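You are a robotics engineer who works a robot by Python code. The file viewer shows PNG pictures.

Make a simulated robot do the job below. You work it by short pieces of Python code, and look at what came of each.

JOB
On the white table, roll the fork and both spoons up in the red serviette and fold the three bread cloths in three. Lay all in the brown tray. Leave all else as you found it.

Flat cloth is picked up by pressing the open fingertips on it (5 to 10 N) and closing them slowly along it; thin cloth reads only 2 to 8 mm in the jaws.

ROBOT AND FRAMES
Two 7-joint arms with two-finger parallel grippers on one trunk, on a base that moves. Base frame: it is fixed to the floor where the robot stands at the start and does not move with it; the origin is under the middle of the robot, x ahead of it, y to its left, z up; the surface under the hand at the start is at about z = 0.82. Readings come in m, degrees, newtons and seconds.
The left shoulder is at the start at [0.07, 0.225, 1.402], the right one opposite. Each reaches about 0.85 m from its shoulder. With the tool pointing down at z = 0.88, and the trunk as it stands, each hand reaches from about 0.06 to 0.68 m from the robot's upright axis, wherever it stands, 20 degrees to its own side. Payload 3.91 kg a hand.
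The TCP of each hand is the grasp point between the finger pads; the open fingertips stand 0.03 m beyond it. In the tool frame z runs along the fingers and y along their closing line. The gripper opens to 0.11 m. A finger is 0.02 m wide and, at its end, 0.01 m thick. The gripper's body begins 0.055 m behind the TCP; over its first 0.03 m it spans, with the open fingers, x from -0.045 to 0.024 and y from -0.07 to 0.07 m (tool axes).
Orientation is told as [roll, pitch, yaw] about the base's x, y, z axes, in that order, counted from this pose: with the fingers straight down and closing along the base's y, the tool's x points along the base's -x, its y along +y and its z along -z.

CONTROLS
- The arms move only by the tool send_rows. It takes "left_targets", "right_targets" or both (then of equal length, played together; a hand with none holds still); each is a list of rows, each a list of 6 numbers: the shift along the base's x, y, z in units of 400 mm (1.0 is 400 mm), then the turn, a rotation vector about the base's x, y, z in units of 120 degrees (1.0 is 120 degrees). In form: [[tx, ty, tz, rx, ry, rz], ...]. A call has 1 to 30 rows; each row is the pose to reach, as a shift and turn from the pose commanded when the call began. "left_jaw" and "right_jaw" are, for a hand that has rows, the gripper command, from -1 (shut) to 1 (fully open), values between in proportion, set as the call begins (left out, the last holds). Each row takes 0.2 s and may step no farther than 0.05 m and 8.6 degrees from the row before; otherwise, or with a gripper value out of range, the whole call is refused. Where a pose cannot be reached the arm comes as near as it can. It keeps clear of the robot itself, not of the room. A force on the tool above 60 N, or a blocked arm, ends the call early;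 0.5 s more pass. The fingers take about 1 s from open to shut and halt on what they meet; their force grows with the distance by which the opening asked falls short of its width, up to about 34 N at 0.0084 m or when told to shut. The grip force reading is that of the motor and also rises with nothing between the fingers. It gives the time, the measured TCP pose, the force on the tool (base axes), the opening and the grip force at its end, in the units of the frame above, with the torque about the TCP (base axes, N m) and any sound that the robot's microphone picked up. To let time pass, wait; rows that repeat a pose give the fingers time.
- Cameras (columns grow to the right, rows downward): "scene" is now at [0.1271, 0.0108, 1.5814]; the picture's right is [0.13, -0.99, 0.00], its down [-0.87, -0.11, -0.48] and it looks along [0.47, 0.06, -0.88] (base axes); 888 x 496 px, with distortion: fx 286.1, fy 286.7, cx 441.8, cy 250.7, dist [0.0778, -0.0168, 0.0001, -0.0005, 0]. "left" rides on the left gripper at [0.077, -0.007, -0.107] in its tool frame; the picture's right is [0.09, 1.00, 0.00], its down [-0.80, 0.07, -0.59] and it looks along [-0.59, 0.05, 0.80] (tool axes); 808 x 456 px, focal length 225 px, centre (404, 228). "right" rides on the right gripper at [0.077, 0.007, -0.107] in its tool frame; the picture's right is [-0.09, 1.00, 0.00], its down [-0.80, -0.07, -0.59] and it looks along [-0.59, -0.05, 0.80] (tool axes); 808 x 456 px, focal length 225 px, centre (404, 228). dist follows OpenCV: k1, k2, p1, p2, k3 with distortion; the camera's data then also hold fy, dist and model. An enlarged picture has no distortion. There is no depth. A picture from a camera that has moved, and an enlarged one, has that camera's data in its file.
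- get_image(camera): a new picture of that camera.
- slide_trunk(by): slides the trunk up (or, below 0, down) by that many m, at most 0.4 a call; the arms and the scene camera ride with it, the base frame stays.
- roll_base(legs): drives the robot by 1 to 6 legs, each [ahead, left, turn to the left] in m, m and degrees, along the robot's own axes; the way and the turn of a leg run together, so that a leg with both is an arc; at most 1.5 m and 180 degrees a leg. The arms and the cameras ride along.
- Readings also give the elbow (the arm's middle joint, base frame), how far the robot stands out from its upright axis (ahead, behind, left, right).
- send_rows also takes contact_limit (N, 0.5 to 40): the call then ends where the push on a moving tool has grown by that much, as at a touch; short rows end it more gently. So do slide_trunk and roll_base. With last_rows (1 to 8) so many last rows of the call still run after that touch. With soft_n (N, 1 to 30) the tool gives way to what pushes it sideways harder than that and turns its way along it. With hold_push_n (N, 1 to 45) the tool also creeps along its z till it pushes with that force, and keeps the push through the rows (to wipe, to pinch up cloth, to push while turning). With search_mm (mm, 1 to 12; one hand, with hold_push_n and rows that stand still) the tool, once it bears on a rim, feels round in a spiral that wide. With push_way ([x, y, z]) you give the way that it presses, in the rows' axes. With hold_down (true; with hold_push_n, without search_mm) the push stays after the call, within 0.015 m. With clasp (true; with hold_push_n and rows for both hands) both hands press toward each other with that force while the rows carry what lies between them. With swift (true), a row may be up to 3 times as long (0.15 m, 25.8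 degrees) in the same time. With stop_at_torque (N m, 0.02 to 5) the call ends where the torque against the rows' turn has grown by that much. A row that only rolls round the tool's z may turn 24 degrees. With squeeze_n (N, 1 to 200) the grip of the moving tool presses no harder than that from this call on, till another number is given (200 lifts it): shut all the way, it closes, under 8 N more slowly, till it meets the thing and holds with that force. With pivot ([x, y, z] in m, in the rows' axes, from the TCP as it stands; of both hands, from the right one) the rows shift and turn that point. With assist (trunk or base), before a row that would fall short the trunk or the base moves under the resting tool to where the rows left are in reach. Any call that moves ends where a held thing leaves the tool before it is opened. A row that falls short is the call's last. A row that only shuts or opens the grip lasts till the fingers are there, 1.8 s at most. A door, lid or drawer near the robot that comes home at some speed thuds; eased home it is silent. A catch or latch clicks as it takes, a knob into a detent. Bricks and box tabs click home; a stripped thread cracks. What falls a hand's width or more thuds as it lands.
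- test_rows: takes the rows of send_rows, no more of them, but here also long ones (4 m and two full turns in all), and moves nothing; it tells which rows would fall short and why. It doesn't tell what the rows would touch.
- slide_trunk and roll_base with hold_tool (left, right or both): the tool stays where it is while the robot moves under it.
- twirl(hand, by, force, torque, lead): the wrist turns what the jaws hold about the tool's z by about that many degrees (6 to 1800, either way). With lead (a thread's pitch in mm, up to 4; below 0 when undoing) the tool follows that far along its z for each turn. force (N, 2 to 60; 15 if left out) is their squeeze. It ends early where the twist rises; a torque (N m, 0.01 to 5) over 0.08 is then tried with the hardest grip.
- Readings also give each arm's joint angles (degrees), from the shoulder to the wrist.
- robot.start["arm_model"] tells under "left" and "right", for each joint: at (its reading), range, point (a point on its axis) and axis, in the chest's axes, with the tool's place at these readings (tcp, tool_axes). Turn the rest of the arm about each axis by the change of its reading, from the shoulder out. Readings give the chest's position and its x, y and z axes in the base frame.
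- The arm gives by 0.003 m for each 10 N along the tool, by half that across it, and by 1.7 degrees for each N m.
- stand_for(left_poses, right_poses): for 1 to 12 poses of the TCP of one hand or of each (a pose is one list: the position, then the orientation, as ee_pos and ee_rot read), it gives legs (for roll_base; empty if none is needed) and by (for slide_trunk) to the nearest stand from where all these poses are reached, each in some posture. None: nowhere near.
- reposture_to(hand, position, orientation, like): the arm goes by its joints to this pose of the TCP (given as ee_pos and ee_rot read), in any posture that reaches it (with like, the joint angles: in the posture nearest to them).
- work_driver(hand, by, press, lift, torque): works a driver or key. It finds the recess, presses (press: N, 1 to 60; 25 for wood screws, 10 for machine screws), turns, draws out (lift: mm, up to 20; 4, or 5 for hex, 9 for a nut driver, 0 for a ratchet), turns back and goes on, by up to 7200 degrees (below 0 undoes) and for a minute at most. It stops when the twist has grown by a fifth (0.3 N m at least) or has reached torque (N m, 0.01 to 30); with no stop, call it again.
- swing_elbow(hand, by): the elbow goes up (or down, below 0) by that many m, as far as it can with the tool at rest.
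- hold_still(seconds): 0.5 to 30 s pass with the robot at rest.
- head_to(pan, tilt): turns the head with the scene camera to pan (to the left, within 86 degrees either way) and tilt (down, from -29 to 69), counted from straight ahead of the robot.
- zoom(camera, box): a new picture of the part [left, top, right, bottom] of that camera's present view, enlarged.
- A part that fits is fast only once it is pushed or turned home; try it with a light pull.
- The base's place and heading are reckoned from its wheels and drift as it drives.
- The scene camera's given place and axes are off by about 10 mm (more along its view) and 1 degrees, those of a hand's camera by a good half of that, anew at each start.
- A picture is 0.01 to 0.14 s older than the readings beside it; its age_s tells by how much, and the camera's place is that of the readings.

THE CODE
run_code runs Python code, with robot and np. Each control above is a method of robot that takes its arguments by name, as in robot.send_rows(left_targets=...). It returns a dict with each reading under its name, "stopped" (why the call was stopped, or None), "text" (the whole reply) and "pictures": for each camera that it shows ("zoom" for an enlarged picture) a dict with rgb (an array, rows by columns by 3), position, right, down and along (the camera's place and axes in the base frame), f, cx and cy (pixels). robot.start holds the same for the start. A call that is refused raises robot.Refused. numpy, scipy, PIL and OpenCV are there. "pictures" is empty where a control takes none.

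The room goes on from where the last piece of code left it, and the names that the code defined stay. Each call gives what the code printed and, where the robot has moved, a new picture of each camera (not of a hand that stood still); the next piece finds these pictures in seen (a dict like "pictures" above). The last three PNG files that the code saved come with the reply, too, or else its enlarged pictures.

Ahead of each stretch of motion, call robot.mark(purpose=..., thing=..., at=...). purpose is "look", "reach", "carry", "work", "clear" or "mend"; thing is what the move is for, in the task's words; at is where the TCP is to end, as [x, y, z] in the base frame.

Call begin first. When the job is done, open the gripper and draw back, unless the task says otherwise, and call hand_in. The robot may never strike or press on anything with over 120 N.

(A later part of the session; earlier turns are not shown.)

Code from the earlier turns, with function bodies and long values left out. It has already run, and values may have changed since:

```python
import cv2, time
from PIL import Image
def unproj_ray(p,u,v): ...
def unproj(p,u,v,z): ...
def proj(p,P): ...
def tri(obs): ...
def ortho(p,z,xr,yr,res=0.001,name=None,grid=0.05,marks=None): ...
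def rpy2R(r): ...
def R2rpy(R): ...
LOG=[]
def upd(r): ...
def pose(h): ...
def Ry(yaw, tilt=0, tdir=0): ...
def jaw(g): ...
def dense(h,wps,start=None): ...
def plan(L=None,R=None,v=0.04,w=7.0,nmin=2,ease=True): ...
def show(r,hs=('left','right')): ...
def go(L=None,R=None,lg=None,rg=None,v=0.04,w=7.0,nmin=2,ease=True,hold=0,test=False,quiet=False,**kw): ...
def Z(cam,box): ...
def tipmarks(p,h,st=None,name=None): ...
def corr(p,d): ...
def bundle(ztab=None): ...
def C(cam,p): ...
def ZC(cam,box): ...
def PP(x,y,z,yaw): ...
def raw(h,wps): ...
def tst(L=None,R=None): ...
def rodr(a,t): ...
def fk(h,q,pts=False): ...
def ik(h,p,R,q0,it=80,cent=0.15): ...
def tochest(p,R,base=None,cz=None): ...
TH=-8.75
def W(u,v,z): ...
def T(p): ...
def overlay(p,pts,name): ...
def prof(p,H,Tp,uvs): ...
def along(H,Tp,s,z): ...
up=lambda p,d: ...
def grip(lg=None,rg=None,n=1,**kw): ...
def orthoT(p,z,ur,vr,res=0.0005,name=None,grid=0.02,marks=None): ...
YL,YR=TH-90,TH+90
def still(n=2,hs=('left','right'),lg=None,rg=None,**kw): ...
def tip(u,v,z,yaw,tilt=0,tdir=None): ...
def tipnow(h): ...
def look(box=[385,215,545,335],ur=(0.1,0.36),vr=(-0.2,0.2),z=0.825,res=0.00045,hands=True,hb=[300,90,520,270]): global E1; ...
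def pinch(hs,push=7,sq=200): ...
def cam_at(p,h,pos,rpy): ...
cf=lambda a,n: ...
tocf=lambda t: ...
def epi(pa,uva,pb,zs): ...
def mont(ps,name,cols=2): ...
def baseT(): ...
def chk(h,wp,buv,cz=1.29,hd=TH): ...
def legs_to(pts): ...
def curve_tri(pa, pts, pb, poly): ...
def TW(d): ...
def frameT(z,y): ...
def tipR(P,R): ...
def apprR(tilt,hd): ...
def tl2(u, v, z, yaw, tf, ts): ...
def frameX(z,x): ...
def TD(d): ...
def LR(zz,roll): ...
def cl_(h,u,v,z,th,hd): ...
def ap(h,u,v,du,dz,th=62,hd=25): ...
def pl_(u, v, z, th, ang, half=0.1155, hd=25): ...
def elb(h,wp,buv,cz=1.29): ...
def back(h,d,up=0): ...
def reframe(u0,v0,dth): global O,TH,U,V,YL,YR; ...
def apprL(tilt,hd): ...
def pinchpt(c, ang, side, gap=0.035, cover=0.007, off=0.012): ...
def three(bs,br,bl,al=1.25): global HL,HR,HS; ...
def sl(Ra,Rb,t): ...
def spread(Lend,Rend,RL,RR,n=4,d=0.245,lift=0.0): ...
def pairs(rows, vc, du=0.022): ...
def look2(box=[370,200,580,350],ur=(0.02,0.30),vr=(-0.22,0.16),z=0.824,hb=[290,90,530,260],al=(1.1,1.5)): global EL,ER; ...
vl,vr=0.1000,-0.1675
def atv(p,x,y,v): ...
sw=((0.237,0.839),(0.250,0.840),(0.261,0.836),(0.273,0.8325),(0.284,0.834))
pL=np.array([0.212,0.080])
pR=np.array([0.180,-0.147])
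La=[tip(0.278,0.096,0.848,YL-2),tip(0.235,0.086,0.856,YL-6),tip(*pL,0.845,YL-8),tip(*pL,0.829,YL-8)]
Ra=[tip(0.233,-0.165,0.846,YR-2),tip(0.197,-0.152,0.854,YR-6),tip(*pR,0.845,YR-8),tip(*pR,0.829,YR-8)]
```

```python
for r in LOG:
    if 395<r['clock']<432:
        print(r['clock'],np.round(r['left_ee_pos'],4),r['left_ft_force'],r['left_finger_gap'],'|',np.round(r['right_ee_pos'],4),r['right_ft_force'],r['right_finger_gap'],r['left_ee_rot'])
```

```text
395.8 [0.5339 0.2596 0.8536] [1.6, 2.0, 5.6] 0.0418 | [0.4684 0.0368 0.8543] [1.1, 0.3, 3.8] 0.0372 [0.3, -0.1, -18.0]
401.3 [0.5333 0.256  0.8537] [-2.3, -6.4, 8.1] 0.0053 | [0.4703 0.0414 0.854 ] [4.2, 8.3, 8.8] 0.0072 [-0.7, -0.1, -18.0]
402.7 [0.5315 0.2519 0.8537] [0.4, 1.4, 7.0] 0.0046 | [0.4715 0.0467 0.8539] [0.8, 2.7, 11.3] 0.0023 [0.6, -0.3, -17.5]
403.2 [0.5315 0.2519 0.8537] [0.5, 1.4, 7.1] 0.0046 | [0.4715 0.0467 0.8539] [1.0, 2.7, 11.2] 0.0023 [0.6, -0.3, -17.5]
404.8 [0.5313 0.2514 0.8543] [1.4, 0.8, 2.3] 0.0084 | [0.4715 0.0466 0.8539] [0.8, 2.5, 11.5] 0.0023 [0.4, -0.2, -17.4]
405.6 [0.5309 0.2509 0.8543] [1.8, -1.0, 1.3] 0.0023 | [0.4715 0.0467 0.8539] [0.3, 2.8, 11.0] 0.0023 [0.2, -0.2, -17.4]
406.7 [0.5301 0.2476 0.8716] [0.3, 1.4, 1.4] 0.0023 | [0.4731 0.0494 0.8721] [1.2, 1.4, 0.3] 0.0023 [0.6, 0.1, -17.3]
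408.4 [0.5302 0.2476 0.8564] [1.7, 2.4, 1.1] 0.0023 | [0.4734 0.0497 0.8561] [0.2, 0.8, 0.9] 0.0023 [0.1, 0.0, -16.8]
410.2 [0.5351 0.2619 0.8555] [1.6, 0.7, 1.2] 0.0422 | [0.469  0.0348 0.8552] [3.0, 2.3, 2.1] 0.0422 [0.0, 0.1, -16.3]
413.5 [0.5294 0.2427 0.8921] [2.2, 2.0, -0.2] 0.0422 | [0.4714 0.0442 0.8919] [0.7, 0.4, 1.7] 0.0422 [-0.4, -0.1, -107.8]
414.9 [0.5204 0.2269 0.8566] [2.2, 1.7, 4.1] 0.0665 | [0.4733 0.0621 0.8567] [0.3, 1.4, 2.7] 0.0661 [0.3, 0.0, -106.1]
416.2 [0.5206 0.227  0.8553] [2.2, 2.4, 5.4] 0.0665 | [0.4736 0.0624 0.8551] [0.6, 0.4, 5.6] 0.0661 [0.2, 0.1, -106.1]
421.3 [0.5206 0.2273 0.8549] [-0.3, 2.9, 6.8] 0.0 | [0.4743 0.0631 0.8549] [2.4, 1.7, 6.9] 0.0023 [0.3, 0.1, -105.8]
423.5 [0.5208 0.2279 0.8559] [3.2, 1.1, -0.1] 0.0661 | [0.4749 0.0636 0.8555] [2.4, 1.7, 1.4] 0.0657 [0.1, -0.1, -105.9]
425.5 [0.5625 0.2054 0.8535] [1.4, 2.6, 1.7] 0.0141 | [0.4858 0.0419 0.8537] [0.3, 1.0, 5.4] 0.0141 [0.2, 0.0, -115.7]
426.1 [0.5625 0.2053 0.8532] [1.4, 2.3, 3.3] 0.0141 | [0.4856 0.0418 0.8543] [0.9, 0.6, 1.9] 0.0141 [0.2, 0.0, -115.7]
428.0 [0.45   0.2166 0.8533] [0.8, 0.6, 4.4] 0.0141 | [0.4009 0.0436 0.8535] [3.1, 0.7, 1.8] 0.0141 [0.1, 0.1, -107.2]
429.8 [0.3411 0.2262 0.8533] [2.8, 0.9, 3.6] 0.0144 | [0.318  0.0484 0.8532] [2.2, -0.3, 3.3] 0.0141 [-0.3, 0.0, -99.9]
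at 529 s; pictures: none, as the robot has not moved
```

```python
robot.mark(purpose='work',thing='teal bread cloth',at=tip(0.028,0.083,0.8233,YL)[0].tolist())
go([tip(*pL,0.8233,YL-8)],[tip(*pR,0.8233,YR-8)],v=0.01)
La=[tip(0.12,0.0825,0.8233,YL-4),tip(0.029,0.083,0.8233,YL)];Ra=[tip(0.104,-0.146,0.8233,YR-4),tip(0.029,-0.146,0.8233,YR)]
t_=go(La,Ra,v=0.02,test=True)
if 'every row' in t_['text']:
    go(La,Ra,v=0.02)
print(tipnow('left'),tipnow('right'))
look2(box=[370,230,580,380],ur=(-0.06,0.2),hb=[270,60,550,260])
```

```text
t=529.8 stopped=None
  left [0.5116, 0.2147, 0.854] [0.1, 0.1, -105.8] F[0.7, 3.0, 3.9] gap 0.0141 grip 0.0 q[88, 25, -122, 92, -57, -3, 60]
  right [0.4491, -0.0063, 0.8543] [0.0, -0.3, 74.4] F[-0.4, 0.2, 2.2] gap 0.0141 grip 0.3 q[86, 27, -120, 98, -59, -8, 78]
  >> left joints allow a turn about the tool's z of: [240.0, -120.0] | right joints allow a turn about the tool's z of: [100.0, -260.0] (3s real)
11 rows: every row is in reach
t=532.5 stopped=None
  left [0.3298, 0.2428, 0.8537] [0.1, -0.3, -97.5] F[1.4, 1.7, 3.7] gap 0.0141 grip 0.0 q[83, 32, -125, 124, -59, -26, 87]
  right [0.3004, 0.0155, 0.8538] [0.1, 0.3, 82.3] F[4.9, 0.9, 4.9] gap 0.0141 grip 0.1 q[83, 29, -124, 122, -60, -25, 88]
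  >> left joints allow a turn about the tool's z of: [270.0, -90.0] | right joints allow a turn about the tool's z of: [90.0, -270.0] (11s real)
[0.0283 0.0834 0.8237] [ 0.0293 -0.1458  0.8238]
at 533 s; pictures: scene, right, left, o1.png, a.png, b.png
```

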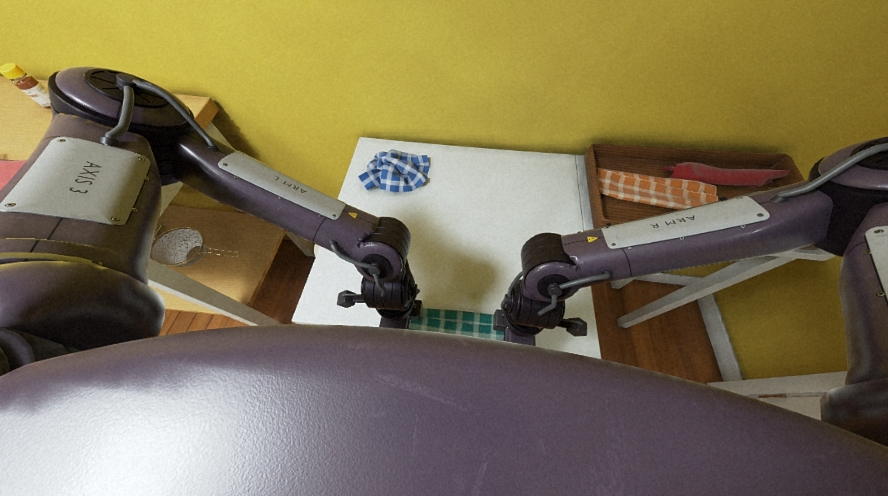

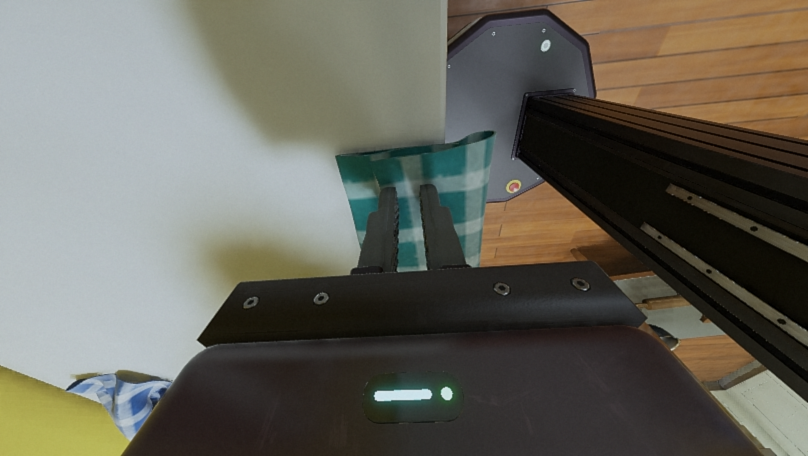

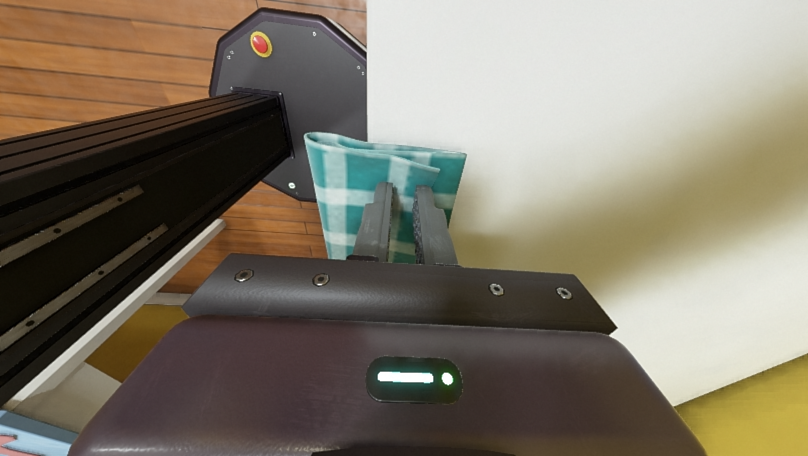

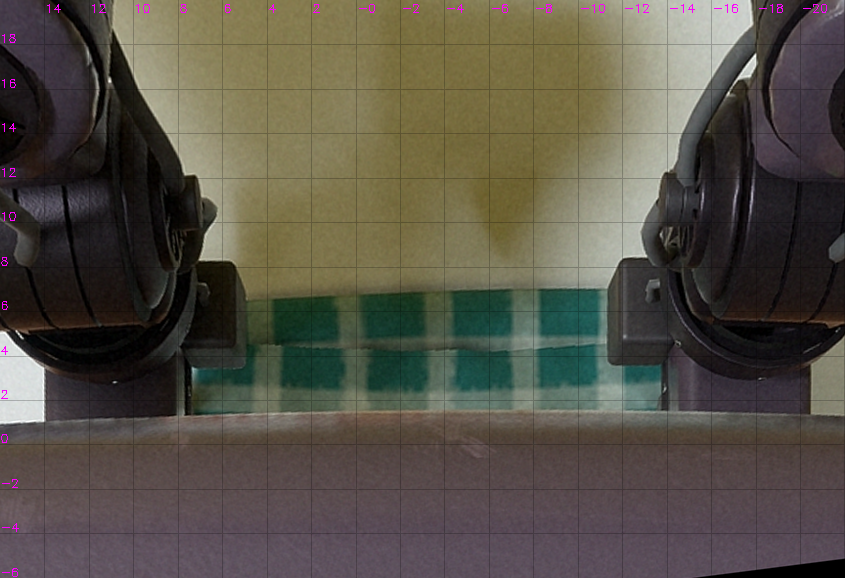

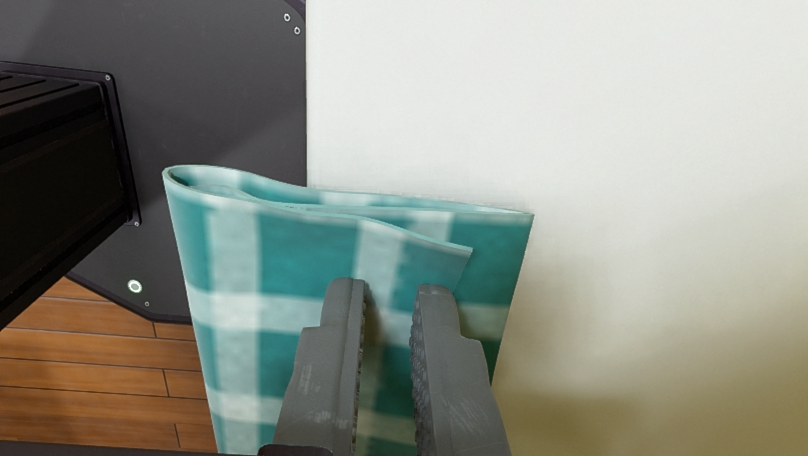

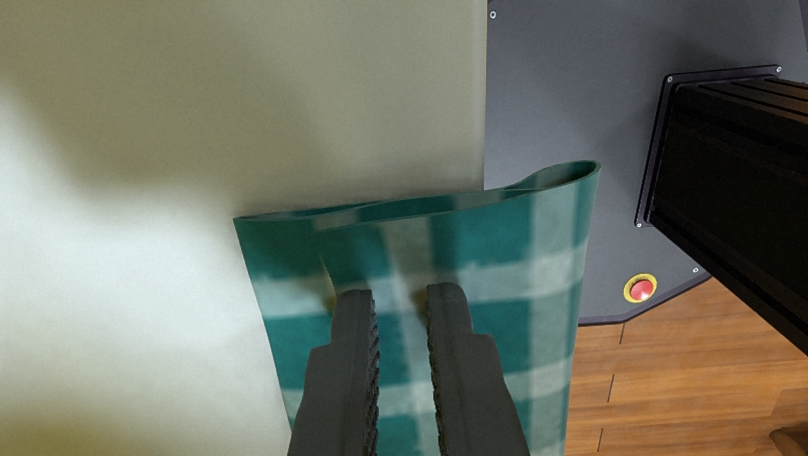

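```python
print('edge',T(unproj(EL,307,100,0.82)).round(4),T(unproj(ER,486,100,0.82)).round(4))
print('ends',T(unproj(EL,330,189,0.8215)).round(4),T(unproj(EL,533,213,0.8215)).round(4),T(unproj(ER,470,191,0.8215)).round(4),T(unproj(ER,234,218,0.8215)).round(4))
print('crease',T(unproj(EL,163,174,0.820)).round(4),T(unproj(EL,200,370,0.820)).round(4),T(unproj(ER,601,166,0.820)).round(4),T(unproj(ER,573,370,0.820)).round(4))
for r in LOG:
    if 429<r['clock']<447:
        print(r['clock'],np.round(r['left_ee_pos'],4),r['left_ee_rot'],r['left_finger_gap'],r['left_joint angles'],'|',np.round(r['right_ee_pos'],4),r['right_finger_gap'],r['robot x, y, heading'],r['chest position'][2])
```

```text
edge [0.0031 0.1374 0.82  ] [ 0.0056 -0.2001  0.82  ]
ends [0.0091 0.1175 0.8215] [0.0637 0.1161 0.8215] [ 0.0094 -0.1798  0.8215] [ 0.0719 -0.1782  0.8215]
crease [-0.0342  0.1169  0.82  ] [-0.0328  0.0543  0.82  ] [-0.0239 -0.1827  0.82  ] [-0.0247 -0.1192  0.82  ]
429.8 [0.3411 0.2262 0.8533] [-0.3, 0.0, -99.9] 0.0144 [71.6, 29.6, -114.1, 124.7, -70.9, -31.7, 91.9] | [0.318  0.0484 0.8532] 0.0141 [0.0917, 0.1734, -8.7] 1.2909
432.4 [0.3752 0.2716 0.9141] [4.0, 0.5, -104.6] 0.0141 [84.7, 41.8, -115.2, 136.5, -72.4, -27.5, 86.0] | [ 0.3317 -0.0051  0.9142] 0.0141 [0.0917, 0.1734, -8.7] 1.2914
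438.6 [0.2878 0.2779 0.8398] [61.9, 0.0, -123.8] 0.0783 [41.7, 54.7, -123.5, 111.7, 56.3, -24.8, -41.2] | [0.2531 0.0271 0.8401] 0.0783 [-0.1024, 0.2003, -8.8] 1.2915
439.9 [0.2878 0.2777 0.8413] [61.9, -0.2, -123.8] 0.0038 [41.8, 54.9, -123.5, 111.9, 56.1, -24.8, -41.1] | [0.2532 0.0268 0.8409] 0.0034 [-0.1023, 0.2003, -8.8] 1.2916
442.2 [0.3533 0.2675 1.0144] [58.1, -0.2, -123.6] 0.0038 [65.3, 75.3, -107.4, 137.6, 10.8, -40.4, -19.3] | [0.3174 0.017  1.0151] 0.0034 [-0.1024, 0.2003, -8.8] 1.292
at 533 s; pictures: none, as the robot has not moved
```

```python
robot.mark(purpose='clear',thing='teal bread cloth',at=tip(0.06,0.11,0.885,YL)[0].tolist())
go([tip(0.029,0.083,0.8233,YL),tip(0.030,0.083,0.838,YL),tip(0.06,0.11,0.885,YL-4,5,TH)],[tip(0.023,-0.146,0.8233,YR),tip(0.024,-0.146,0.838,YR),tip(0.06,-0.172,0.885,YR+4,5,TH)],v=0.02)
robot.mark(purpose='reach',thing='teal bread cloth',at=ap('left',0.001,0.0875,0,0)[0].tolist())
r=upd(robot.roll_base(legs=legs_to([(-0.40,-0.032)])));show(r);print(baseT())
print(tipnow('left'),tipnow('right'))
S=ZC('scene',[370,200,570,330]);orthoT(S,0.822,(-0.08,0.14),(-0.24,0.18),res=0.00045,name='o1.png',grid=0.02);
```

```text
t=534.3 stopped=None
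  left [0.3628, 0.2655, 0.9147] [5.0, 0.3, -101.5] F[1.1, 1.9, 0.6] gap 0.0137 grip 0.0 q[94, 40, -123, 133, -64, -23, 84]
  right [0.3251, -0.014, 0.9138] [-4.8, -0.1, 86.3] F[0.5, 1.0, 2.0] gap 0.0141 grip 0.1 q[93, 38, -122, 132, -64, -22, 84]
  >> left joints allow a turn about the tool's z of: [260.0, -90.0] | right joints allow a turn about the tool's z of: [90.0, -260.0] (5s real)
t=536.3 stopped=None
  left [0.2069, 0.2886, 0.9143] [5.0, 0.3, -101.5] F[1.3, 1.4, 0.2] gap 0.0137 grip 0.1 q[94, 40, -123, 132, -64, -23, 84]
  right [0.1689, 0.009, 0.914] [-5.1, 0.0, 86.3] F[0.0, -0.2, 2.1] gap 0.0141 grip 0.1 q[93, 38, -122, 132, -64, -23, 84]
(array([-0.4037, -0.0315]), -7.9)
[-0.0971  0.1126  0.8844] [-0.0975 -0.1694  0.8841]
at 536 s; pictures: scene, right, left, o1.png
```

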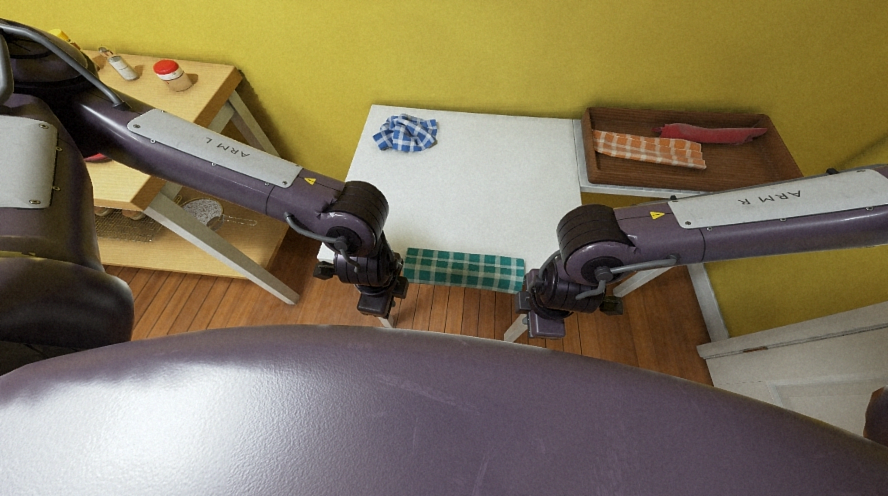

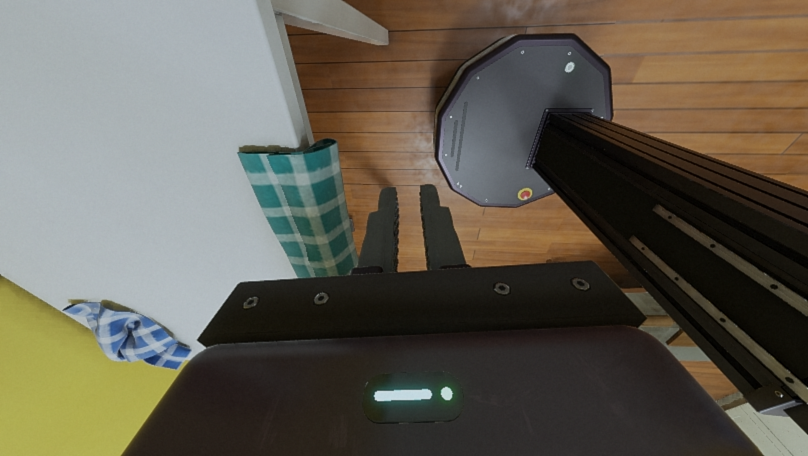

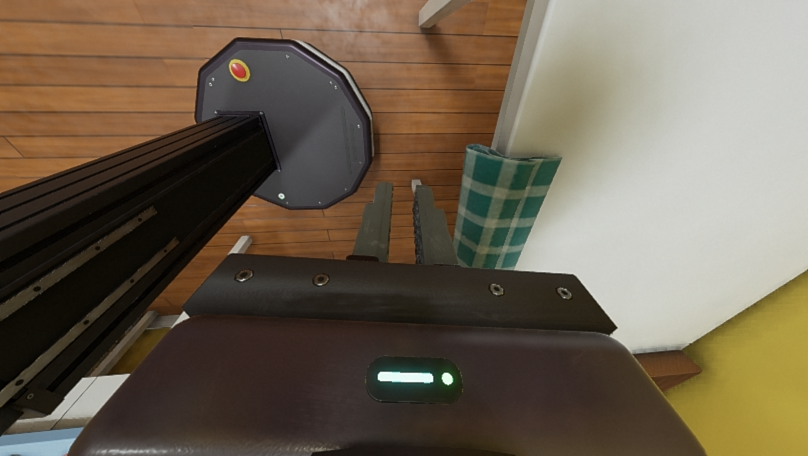

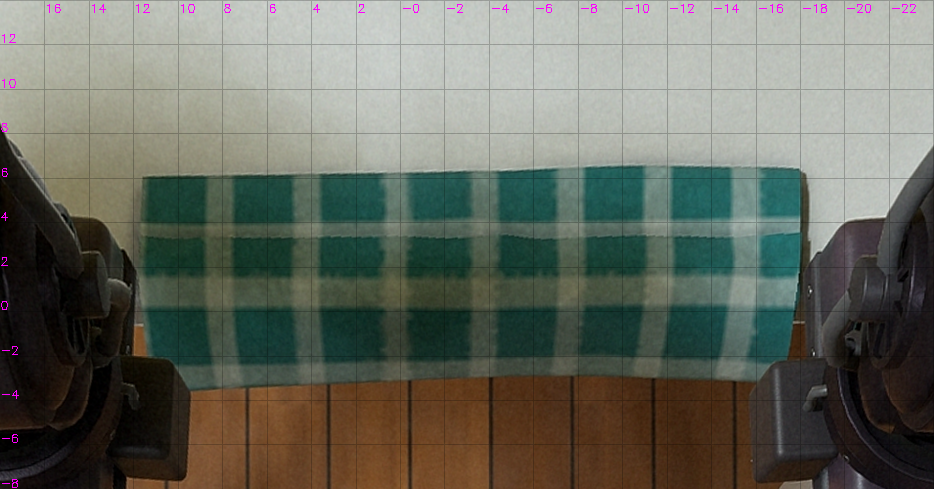

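```python
EL=ZC('left',[440,120,580,220]);ER=ZC('right',[225,115,365,215])
Image.fromarray(cv2.convertScaleAbs(EL['rgb'],alpha=1.5)).save('a.png');Image.fromarray(cv2.convertScaleAbs(ER['rgb'],alpha=1.8)).save('b.png')
S2=ZC('scene',[370,200,570,330]);orthoT(S2,0.822,(-0.08,0.14),(-0.24,0.18),res=0.00045,name='o1.png',grid=0.02);
```

```text
at 536 s; pictures: a.png, b.png, o1.png
```

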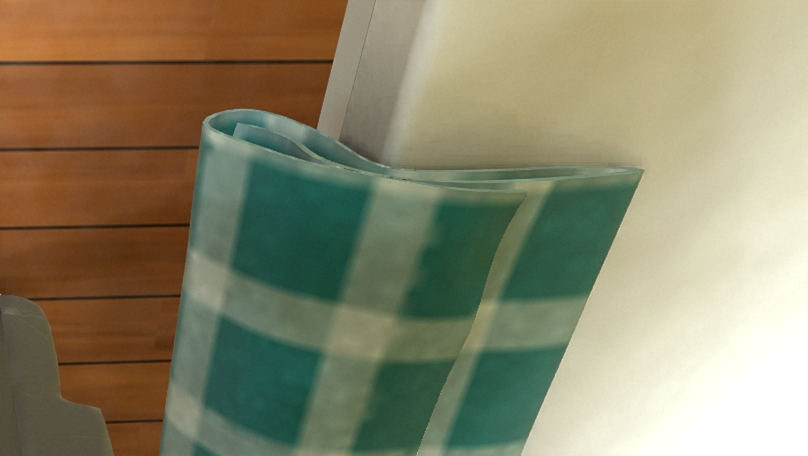

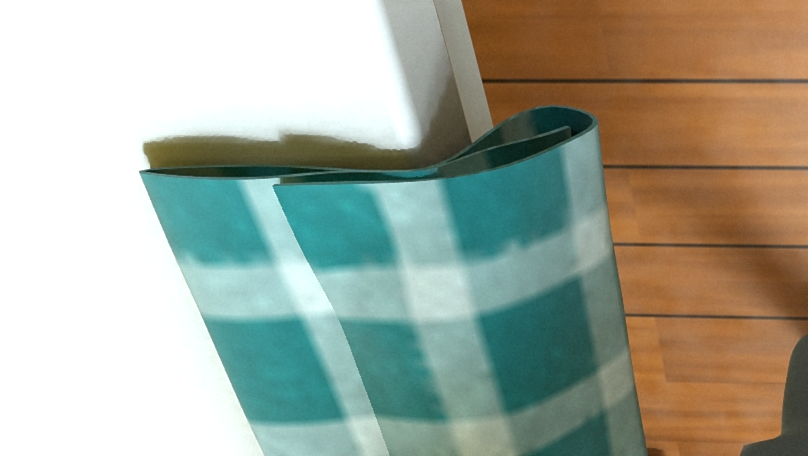

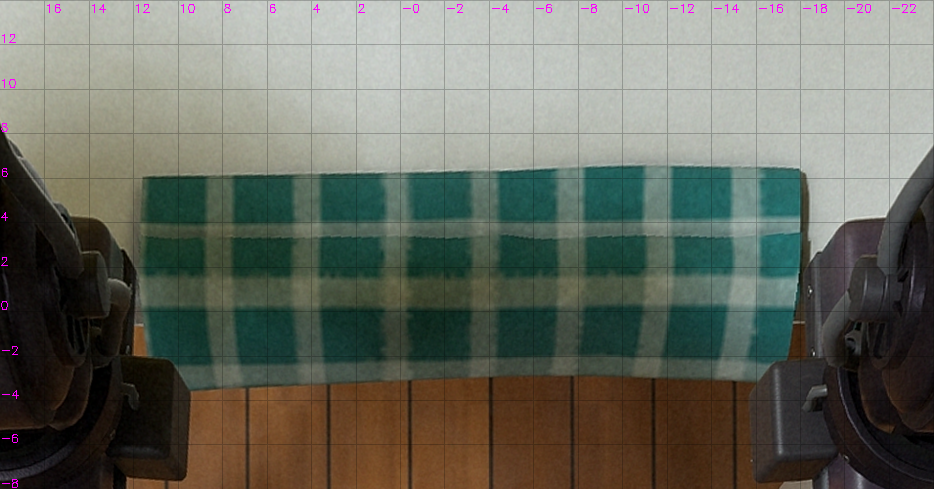

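```python
print('edge',T(unproj(EL,425,30,0.82)).round(4),T(unproj(ER,385,60,0.82)).round(4), T(unproj(EL,642,169,0.822)).round(4),T(unproj(ER,141,172,0.822)).round(4))
for q in ((203,122),(245,109),(330,140),(385,168),(260,150)): print(atv(EL,*q,0.1185))
for q in ((597,122),(550,107),(480,138),(440,163),(540,155)): print(atv(ER,*q,-0.179))
uc,vlc,vrc=-0.002,0.088,-0.149
La=[tip(-0.085,0.115,0.865,YL-12,30,TH-12),ap('left',uc,vlc,0.07,0.004,52,22),ap('left',uc,vlc,0.05,0.0)]
Ra=[tip(-0.085,-0.174,0.865,YR+12,30,TH+12),ap('right',uc,vrc,0.07,0.004,52,22),ap('right',uc,vrc,0.05,0.0)]
t_=go(La+[ap('left',uc,vlc,0,0)],Ra+[ap('right',uc,vrc,0,0)],v=0.02,w=7,test=True)
for w_ in La+[ap('left',uc,vlc,0,0)]:
    p,R=w_;t0=p+0.03*R[:,2];print(T(t0+0.039*R[:,1]).round(3),T(t0-0.039*R[:,1]).round(3))
```

```text
edge [0.0043 0.1436 0.82  ] [ 0.0088 -0.1987  0.82  ] [0.0595 0.117  0.822 ] [ 0.0667 -0.1775  0.822 ]
[-0.026   0.1185  0.7936]
[-0.013   0.1185  0.7842]
[-0.002   0.1185  0.8066]
[0.0021 0.1185 0.8241]
[-0.0198  0.1185  0.8126]
[-0.0184 -0.179   0.7902]
[-0.0036 -0.179   0.7791]
[ 0.0032 -0.179   0.8024]
[ 0.0046 -0.179   0.8186]
[-0.014  -0.179   0.8129]
13 rows: every row is in reach
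[-0.052  0.108  0.884] [-0.118  0.122  0.846]
[-0.05   0.104  0.861] [-0.094  0.121  0.799]
[-0.035  0.098  0.86 ] [-0.069  0.113  0.792]
[0.015 0.08  0.86 ] [-0.019  0.096  0.792]
at 536 s; pictures: scene
```

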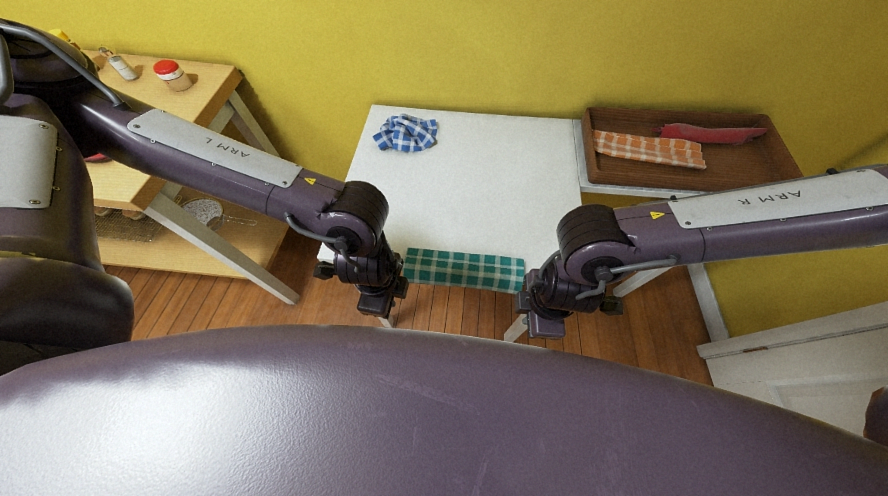

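```python
def lowtip(h,u,v,z,gap=0.086,th=62,hd=25):
    # pose whose lower fingertip (pad side) is at (u,v,z)
    p,R=cl_(h,u,v,z,th,hd);y=R[:,1]*np.sign(R[2,1]);return (p+y*gap/2,R)
vlc,vrc=0.096,-0.157
La=[tip(-0.09,0.115,0.86,YL-12,30,TH-12),lowtip('left',-0.085,vlc+0.018,0.778,th=54,hd=22),lowtip('left',-0.05,vlc+0.010,0.768)]
Ra=[tip(-0.09,-0.174,0.86,YR+12,30,TH+12),lowtip('right',-0.085,vrc-0.018,0.776,th=54,hd=22),lowtip('right',-0.047,vrc-0.010,0.765)]
Ls=[lowtip('left',-0.008,vlc,0.768),lowtip('left',-0.008,vlc,0.790),lowtip('left',-0.016,vlc,0.797)]
Rs=[lowtip('right',-0.004,vrc,0.765),lowtip('right',-0.004,vrc,0.790),lowtip('right',-0.013,vrc,0.797)]
print([T(w[0]+0.03*w[1][:,2]).round(3) for w in Ls+Rs])
t_=go(La+Ls,Ra+Rs,v=0.02,w=7,test=True)
if 'every row' in t_['text']:
    go(La,Ra,lg=0.086,rg=0.086,v=0.025,w=7)
    EL=ZC('left',[250,60,560,260]);ER=ZC('right',[250,60,560,260])
    Image.fromarray(cv2.convertScaleAbs(EL['rgb'],alpha=1.4)).save('a.png');Image.fromarray(cv2.convertScaleAbs(ER['rgb'],alpha=1.7)).save('b.png')
```

```text
[array([0.01 , 0.087, 0.806]), array([0.01 , 0.087, 0.828]), array([0.002, 0.087, 0.835]), array([ 0.014, -0.148,  0.803]), array([ 0.014, -0.148,  0.828]), array([ 0.005, -0.148,  0.835])]
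15 rows: every row is in reach
t=539.6 stopped=None
  left [0.2507, 0.2785, 0.8195] [61.7, 0.0, -122.5] F[1.9, 0.2, -1.8] gap 0.0859 grip 0.0 q[44, 49, -134, 108, 66, -26, -40]
  right [0.2162, 0.0022, 0.8167] [-62.0, 0.0, 107.4] F[1.5, -0.4, 0.5] gap 0.0859 grip 0.1 q[43, 49, -133, 107, 64, -25, -39]
  >> left joints allow a turn about the tool's z of: [130.0, -220.0] | right joints allow a turn about the tool's z of: [220.0, -130.0] (3s real)
at 540 s; pictures: scene, right, left, a.png, b.png
```

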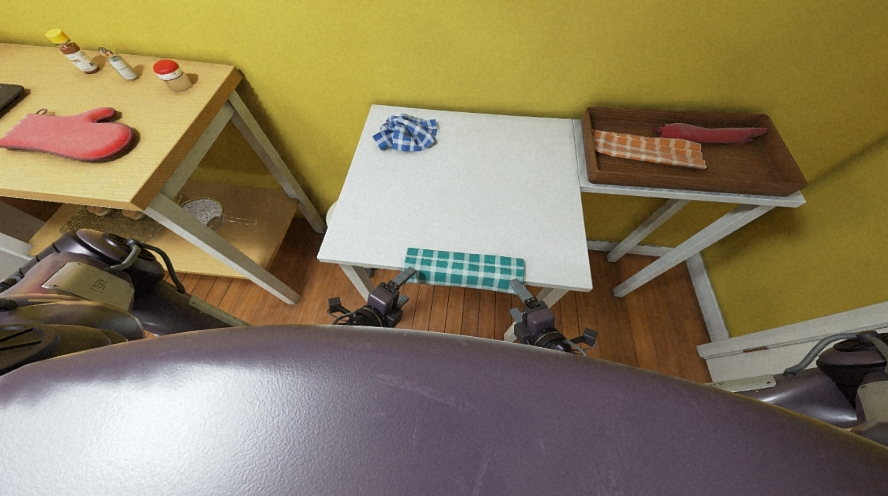

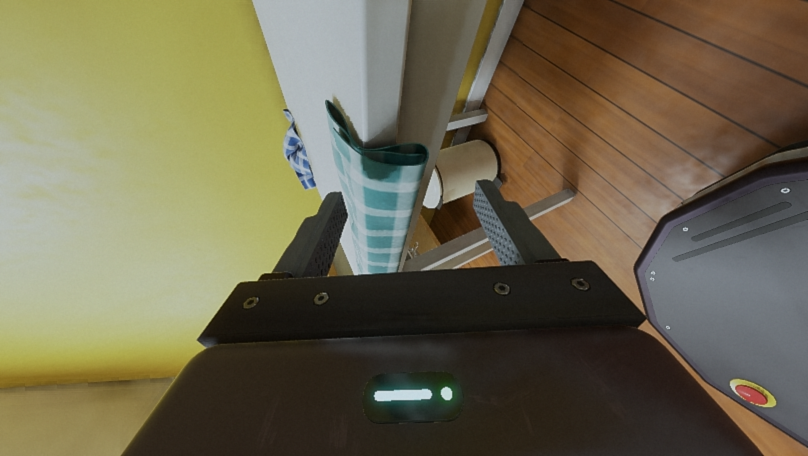

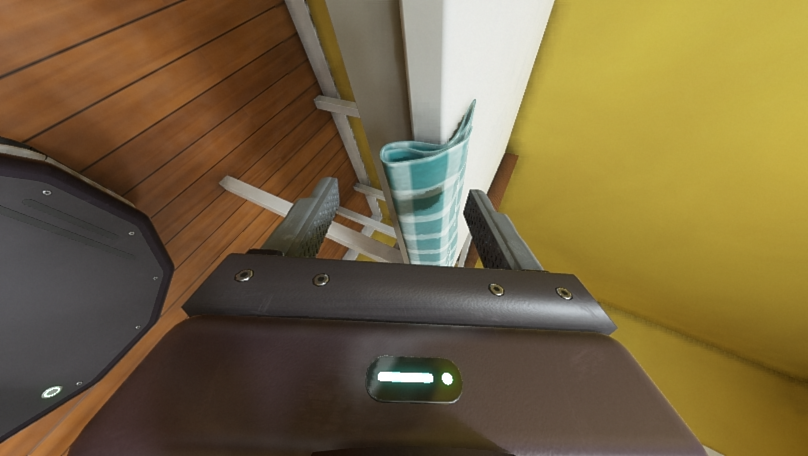

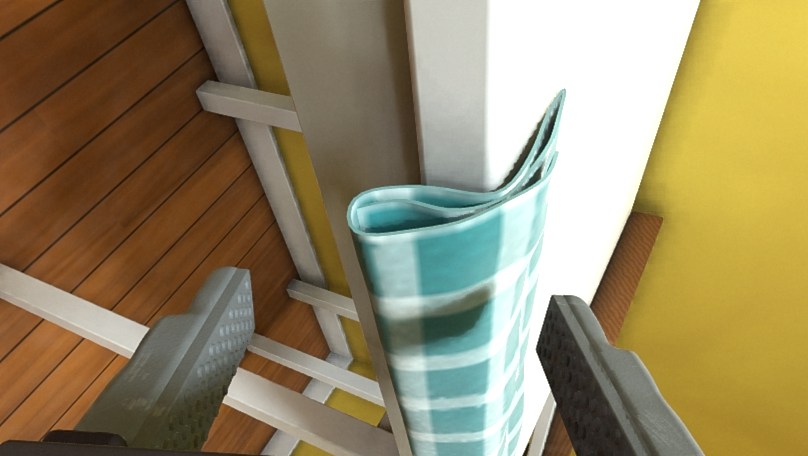

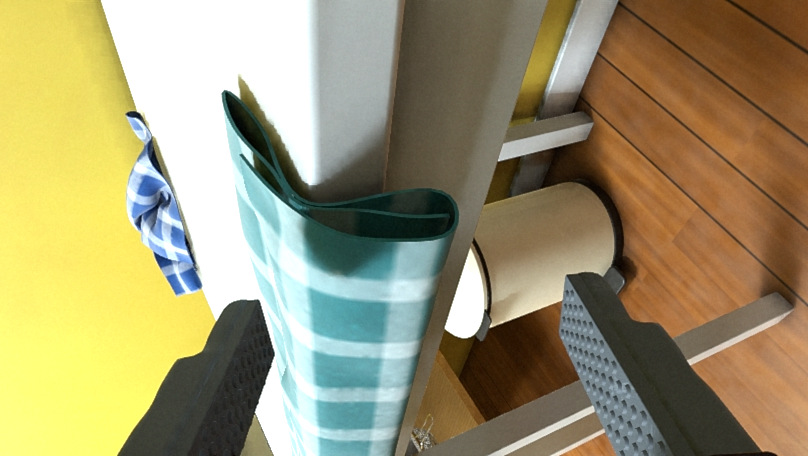

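```python
for q in ((348,212),(360,194),(385,186),(450,190),(490,192),(365,234),(440,225)): print(atv(EL,*q,0.1185))
print('edge',T(unproj(EL,489,120,0.818)).round(4),T(unproj(EL,488,20,0.818)).round(4))
for q in ((458,212),(448,194),(425,188),(360,198),(310,203),(440,237),(360,236)): print(atv(ER,*q,-0.179))
print('edge',T(unproj(ER,316,140,0.818)).round(4),T(unproj(ER,316,20,0.818)).round(4))
```

```text
[-0.0181  0.1185  0.7837]
[-0.0101  0.1185  0.7831]
[-0.0044  0.1185  0.7885]
[0.0004 0.1185 0.8075]
[0.0034 0.1185 0.8186]
[-0.0243  0.1185  0.793 ]
[-0.0137  0.1185  0.8111]
edge [0.0026 0.1404 0.818 ] [0.0004 0.1635 0.818 ]
[-0.0121 -0.179   0.7826]
[-0.0044 -0.179   0.7814]
[ 0.0002 -0.179   0.7867]
[ 0.0026 -0.179   0.8068]
[ 0.0052 -0.179   0.8208]
[-0.0191 -0.179   0.7927]
[-0.0111 -0.179   0.8133]
edge [ 0.0068 -0.1964  0.818 ] [ 0.0055 -0.224   0.818 ]
at 540 s; pictures: none, as the robot has not moved
```

```python
def uptip(h,u,v,z,gap=0.086,th=62,hd=25):
    p,R=cl_(h,u,v,z,th,hd);y=R[:,1]*np.sign(R[2,1]);return (p-y*gap/2,R)
vlu,vru=0.083,-0.144
La=[uptip('left',0.008,vlu,0.840),uptip('left',0.013,vlu,0.832),uptip('left',0.014,vlu,0.8238)]
Ra=[uptip('right',0.012,vru,0.840),uptip('right',0.017,vru,0.832),uptip('right',0.018,vru,0.8238)]
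Lb=[uptip('left',0.026,vlu,0.8238)];Rb=[uptip('right',0.030,vru,0.8238)]
for w_ in La+Lb:
    p,R=w_;t0=p+0.03*R[:,2];print(T(t0+0.043*R[:,1]).round(3),T(t0-0.043*R[:,1]).round(3))
t_=go(La+Lb,Ra+Rb,v=0.008,test=True)
if 'every row' in t_['text']:
    robot.mark(purpose='work',thing='teal bread cloth',at=Lb[-1][0].tolist())
    go(La,Ra,v=0.01)
    go(Lb,Rb,v=0.004)
    EL=ZC('left',[250,60,560,260]);ER=ZC('right',[250,60,560,260])
    Image.fromarray(cv2.convertScaleAbs(EL['rgb'],alpha=1.2)).save('a.png');Image.fromarray(cv2.convertScaleAbs(ER['rgb'],alpha=1.5)).save('b.png')
    S2=ZC('scene',[370,200,570,330]);orthoT(S2,0.822,(-0.08,0.14),(-0.24,0.18),res=0.00045,name='o1.png',grid=0.02);
```

```text
[0.008 0.083 0.84 ] [-0.029  0.1    0.764]
[0.013 0.083 0.832] [-0.024  0.1    0.756]
[0.014 0.083 0.824] [-0.023  0.1    0.748]
[0.026 0.083 0.824] [-0.011  0.1    0.748]
8 rows: every row is in reach
t=541.2 stopped=None
  left [0.2766, 0.2694, 0.8001] [62.4, -0.2, -122.4] F[1.3, 3.2, -0.2] gap 0.0859 grip 0.8 q[39, 49, -124, 101, 59, -24, -37]
  right [0.2449, 0.005, 0.8004] [-62.0, 0.0, 107.4] F[1.8, -3.9, 2.1] gap 0.0859 grip 0.3 q[39, 48, -123, 101, 56, -23, -37]
  >> left joints allow a turn about the tool's z of: [140.0, -220.0] | right joints allow a turn about the tool's z of: [220.0, -140.0] (3s real)
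t=542.4 stopped=None
  left [0.2873, 0.2677, 0.7996] [62.2, 0.2, -122.8] F[1.2, 1.3, 0.9] gap 0.0859 grip 0.2 q[40, 49, -124, 101, 56, -24, -36]
  right [0.2559, 0.0032, 0.7998] [-62.1, 0.0, 107.4] F[2.7, -0.7, 2.3] gap 0.0859 grip 0.8 q[40, 48, -122, 100, 54, -23, -35]
  >> left joints allow a turn about the tool's z of: [140.0, -220.0] | right joints allow a turn about the tool's z of: [220.0, -140.0] (6s real)
at 543 s; pictures: scene, right, left, a.png, b.png, o1.png
```

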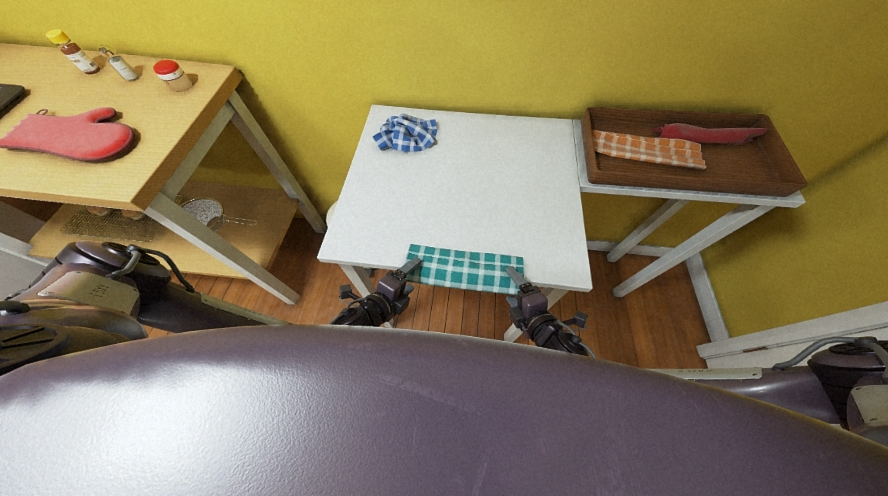

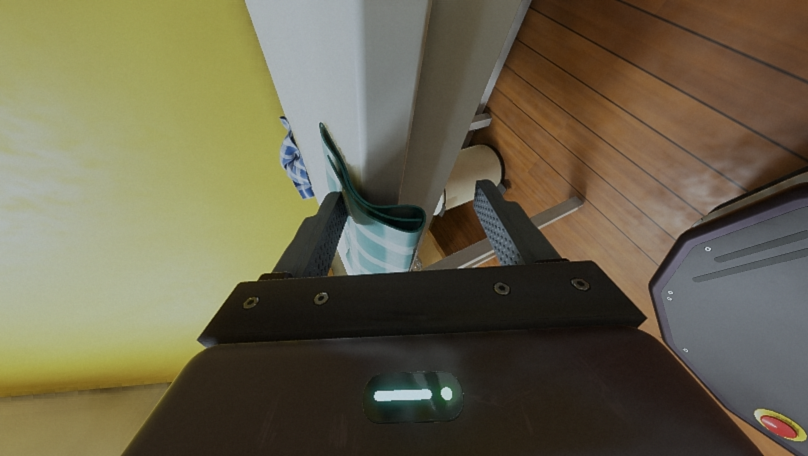

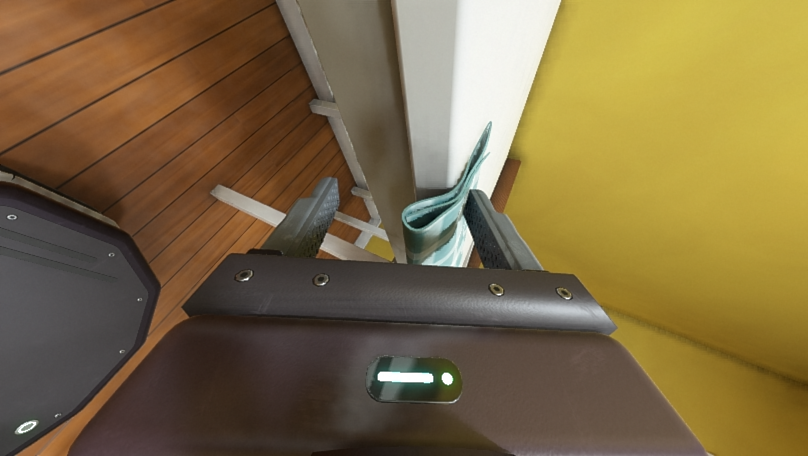

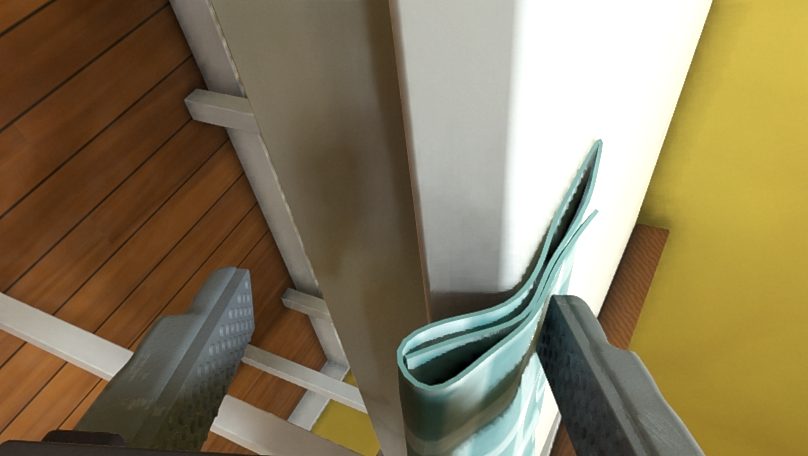

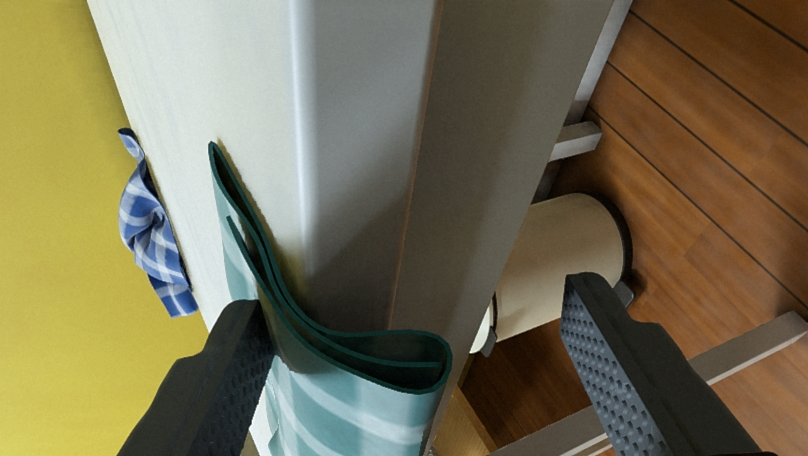

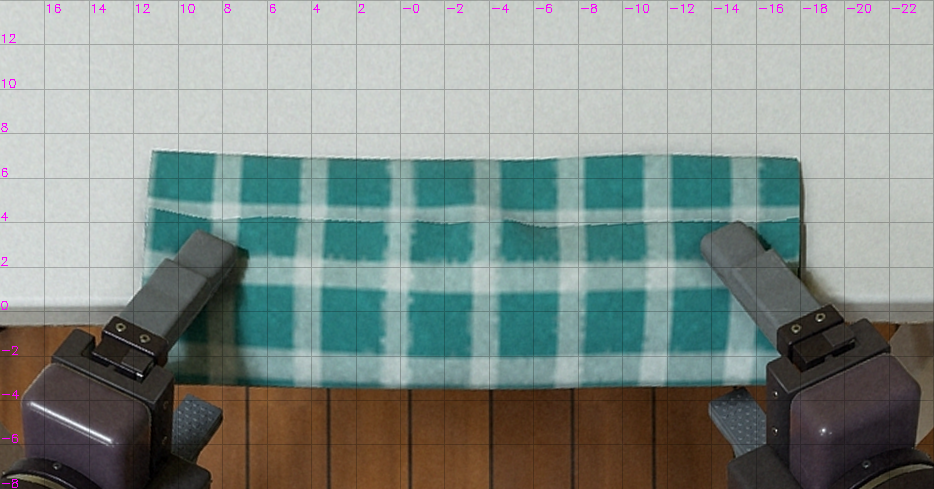

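```python
for q in ((398,355),(410,335),(440,320),(480,308),(510,294),(425,388),(470,368)): print(atv(EL,*q,0.115))
print('edge',T(unproj(EL,508,200,0.818)).round(4))
for q in ((452,360),(440,335),(410,330),(360,331),(320,322),(425,393),(350,370)): print(atv(ER,*q,-0.179))
print('edge',T(unproj(ER,308,200,0.818)).round(4))
```

```text
[-0.0204  0.115   0.8019]
[-0.0143  0.115   0.8019]
[-0.0077  0.115   0.8065]
[-0.0009  0.115   0.8138]
[0.0056 0.115  0.8188]
[-0.0258  0.115   0.8114]
[-0.0173  0.115   0.8183]
edge [0.0016 0.1455 0.818 ]
[-0.0194 -0.179   0.7969]
[-0.0124 -0.179   0.796 ]
[-0.0086 -0.179   0.8017]
[-0.0045 -0.179   0.8122]
[ 0.001  -0.179   0.8194]
[-0.0243 -0.179   0.8065]
[-0.013  -0.179   0.8185]
edge [ 0.0091 -0.2054  0.818 ]
at 543 s; pictures: none, as the robot has not moved
```

```python
g=0.056;vlc,vrc=0.091,-0.154
robot.mark(purpose='reach',thing='teal bread cloth',at=lowtip('left',-0.010,vlc,0.820,g)[0].tolist())
go([lowtip('left',-0.004,vlc,0.785,g)],[lowtip('right',0.001,vrc,0.782,g)],v=0.012)
grip(g,g)
Ls=[lowtip('left',-0.004,vlc,0.797,g),lowtip('left',-0.008,vlc,0.811,g),lowtip('left',-0.009,vlc,0.820,g)]
Rs=[lowtip('right',0.001,vrc,0.793,g),lowtip('right',-0.004,vrc,0.809,g),lowtip('right',-0.005,vrc,0.820,g)]
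go(Ls,Rs,v=0.008)
def hands2(hb=[280,90,530,260],al=(1.2,1.5)):
    global EL,ER
    EL=ZC('left',hb);ER=ZC('right',hb)
    Image.fromarray(cv2.convertScaleAbs(EL['rgb'],alpha=al[0])).save('a.png');Image.fromarray(cv2.convertScaleAbs(ER['rgb'],alpha=al[1])).save('b.png')
hands2()
S2=ZC('scene',[370,200,570,330]);orthoT(S2,0.822,(-0.08,0.14),(-0.24,0.18),res=0.00045,name='o1.png',grid=0.02);
```

```text
t=543.7 stopped=None
  left [0.2884, 0.262, 0.8239] [61.5, -0.1, -122.9] F[0.7, 3.1, -0.2] gap 0.0859 grip 0.0 q[42, 51, -123, 107, 55, -26, -38]
  right [0.2593, 0.0071, 0.8211] [-61.9, 0.0, 107.3] F[0.7, -0.9, -1.2] gap 0.0859 grip 0.1 q[41, 50, -121, 105, 53, -25, -37]
  >> left joints allow a turn about the tool's z of: [140.0, -220.0] | right joints allow a turn about the tool's z of: [220.0, -140.0] (5s real)
t=544.8 stopped=None
  left [0.2884, 0.2617, 0.8243] [61.5, -0.1, -122.9] F[-0.2, 3.1, -1.1] gap 0.0559 grip 0.1 q[42, 51, -123, 107, 55, -26, -38]
  right [0.259, 0.0068, 0.8203] [-61.9, 0.0, 107.4] F[0.9, -2.3, -1.1] gap 0.0559 grip 0.0 q[41, 50, -121, 105, 53, -25, -37]
t=546.3 stopped=None
  left [0.2823, 0.2625, 0.8588] [61.9, 0.1, -122.9] F[0.6, 1.9, -1.6] gap 0.0559 grip 0.0 q[45, 55, -125, 115, 56, -27, -42]
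  right [0.2525, 0.008, 0.8592] [-61.9, 0.0, 107.4] F[3.4, -2.0, -0.6] gap 0.0559 grip 0.1 q[44, 55, -123, 114, 54, -27, -41]
  >> left joints allow a turn about the tool's z of: [130.0, -220.0] | right joints allow a turn about the tool's z of: [220.0, -140.0] (5s real)
at 546 s; pictures: scene, right, left, a.png, b.png, o1.png
```

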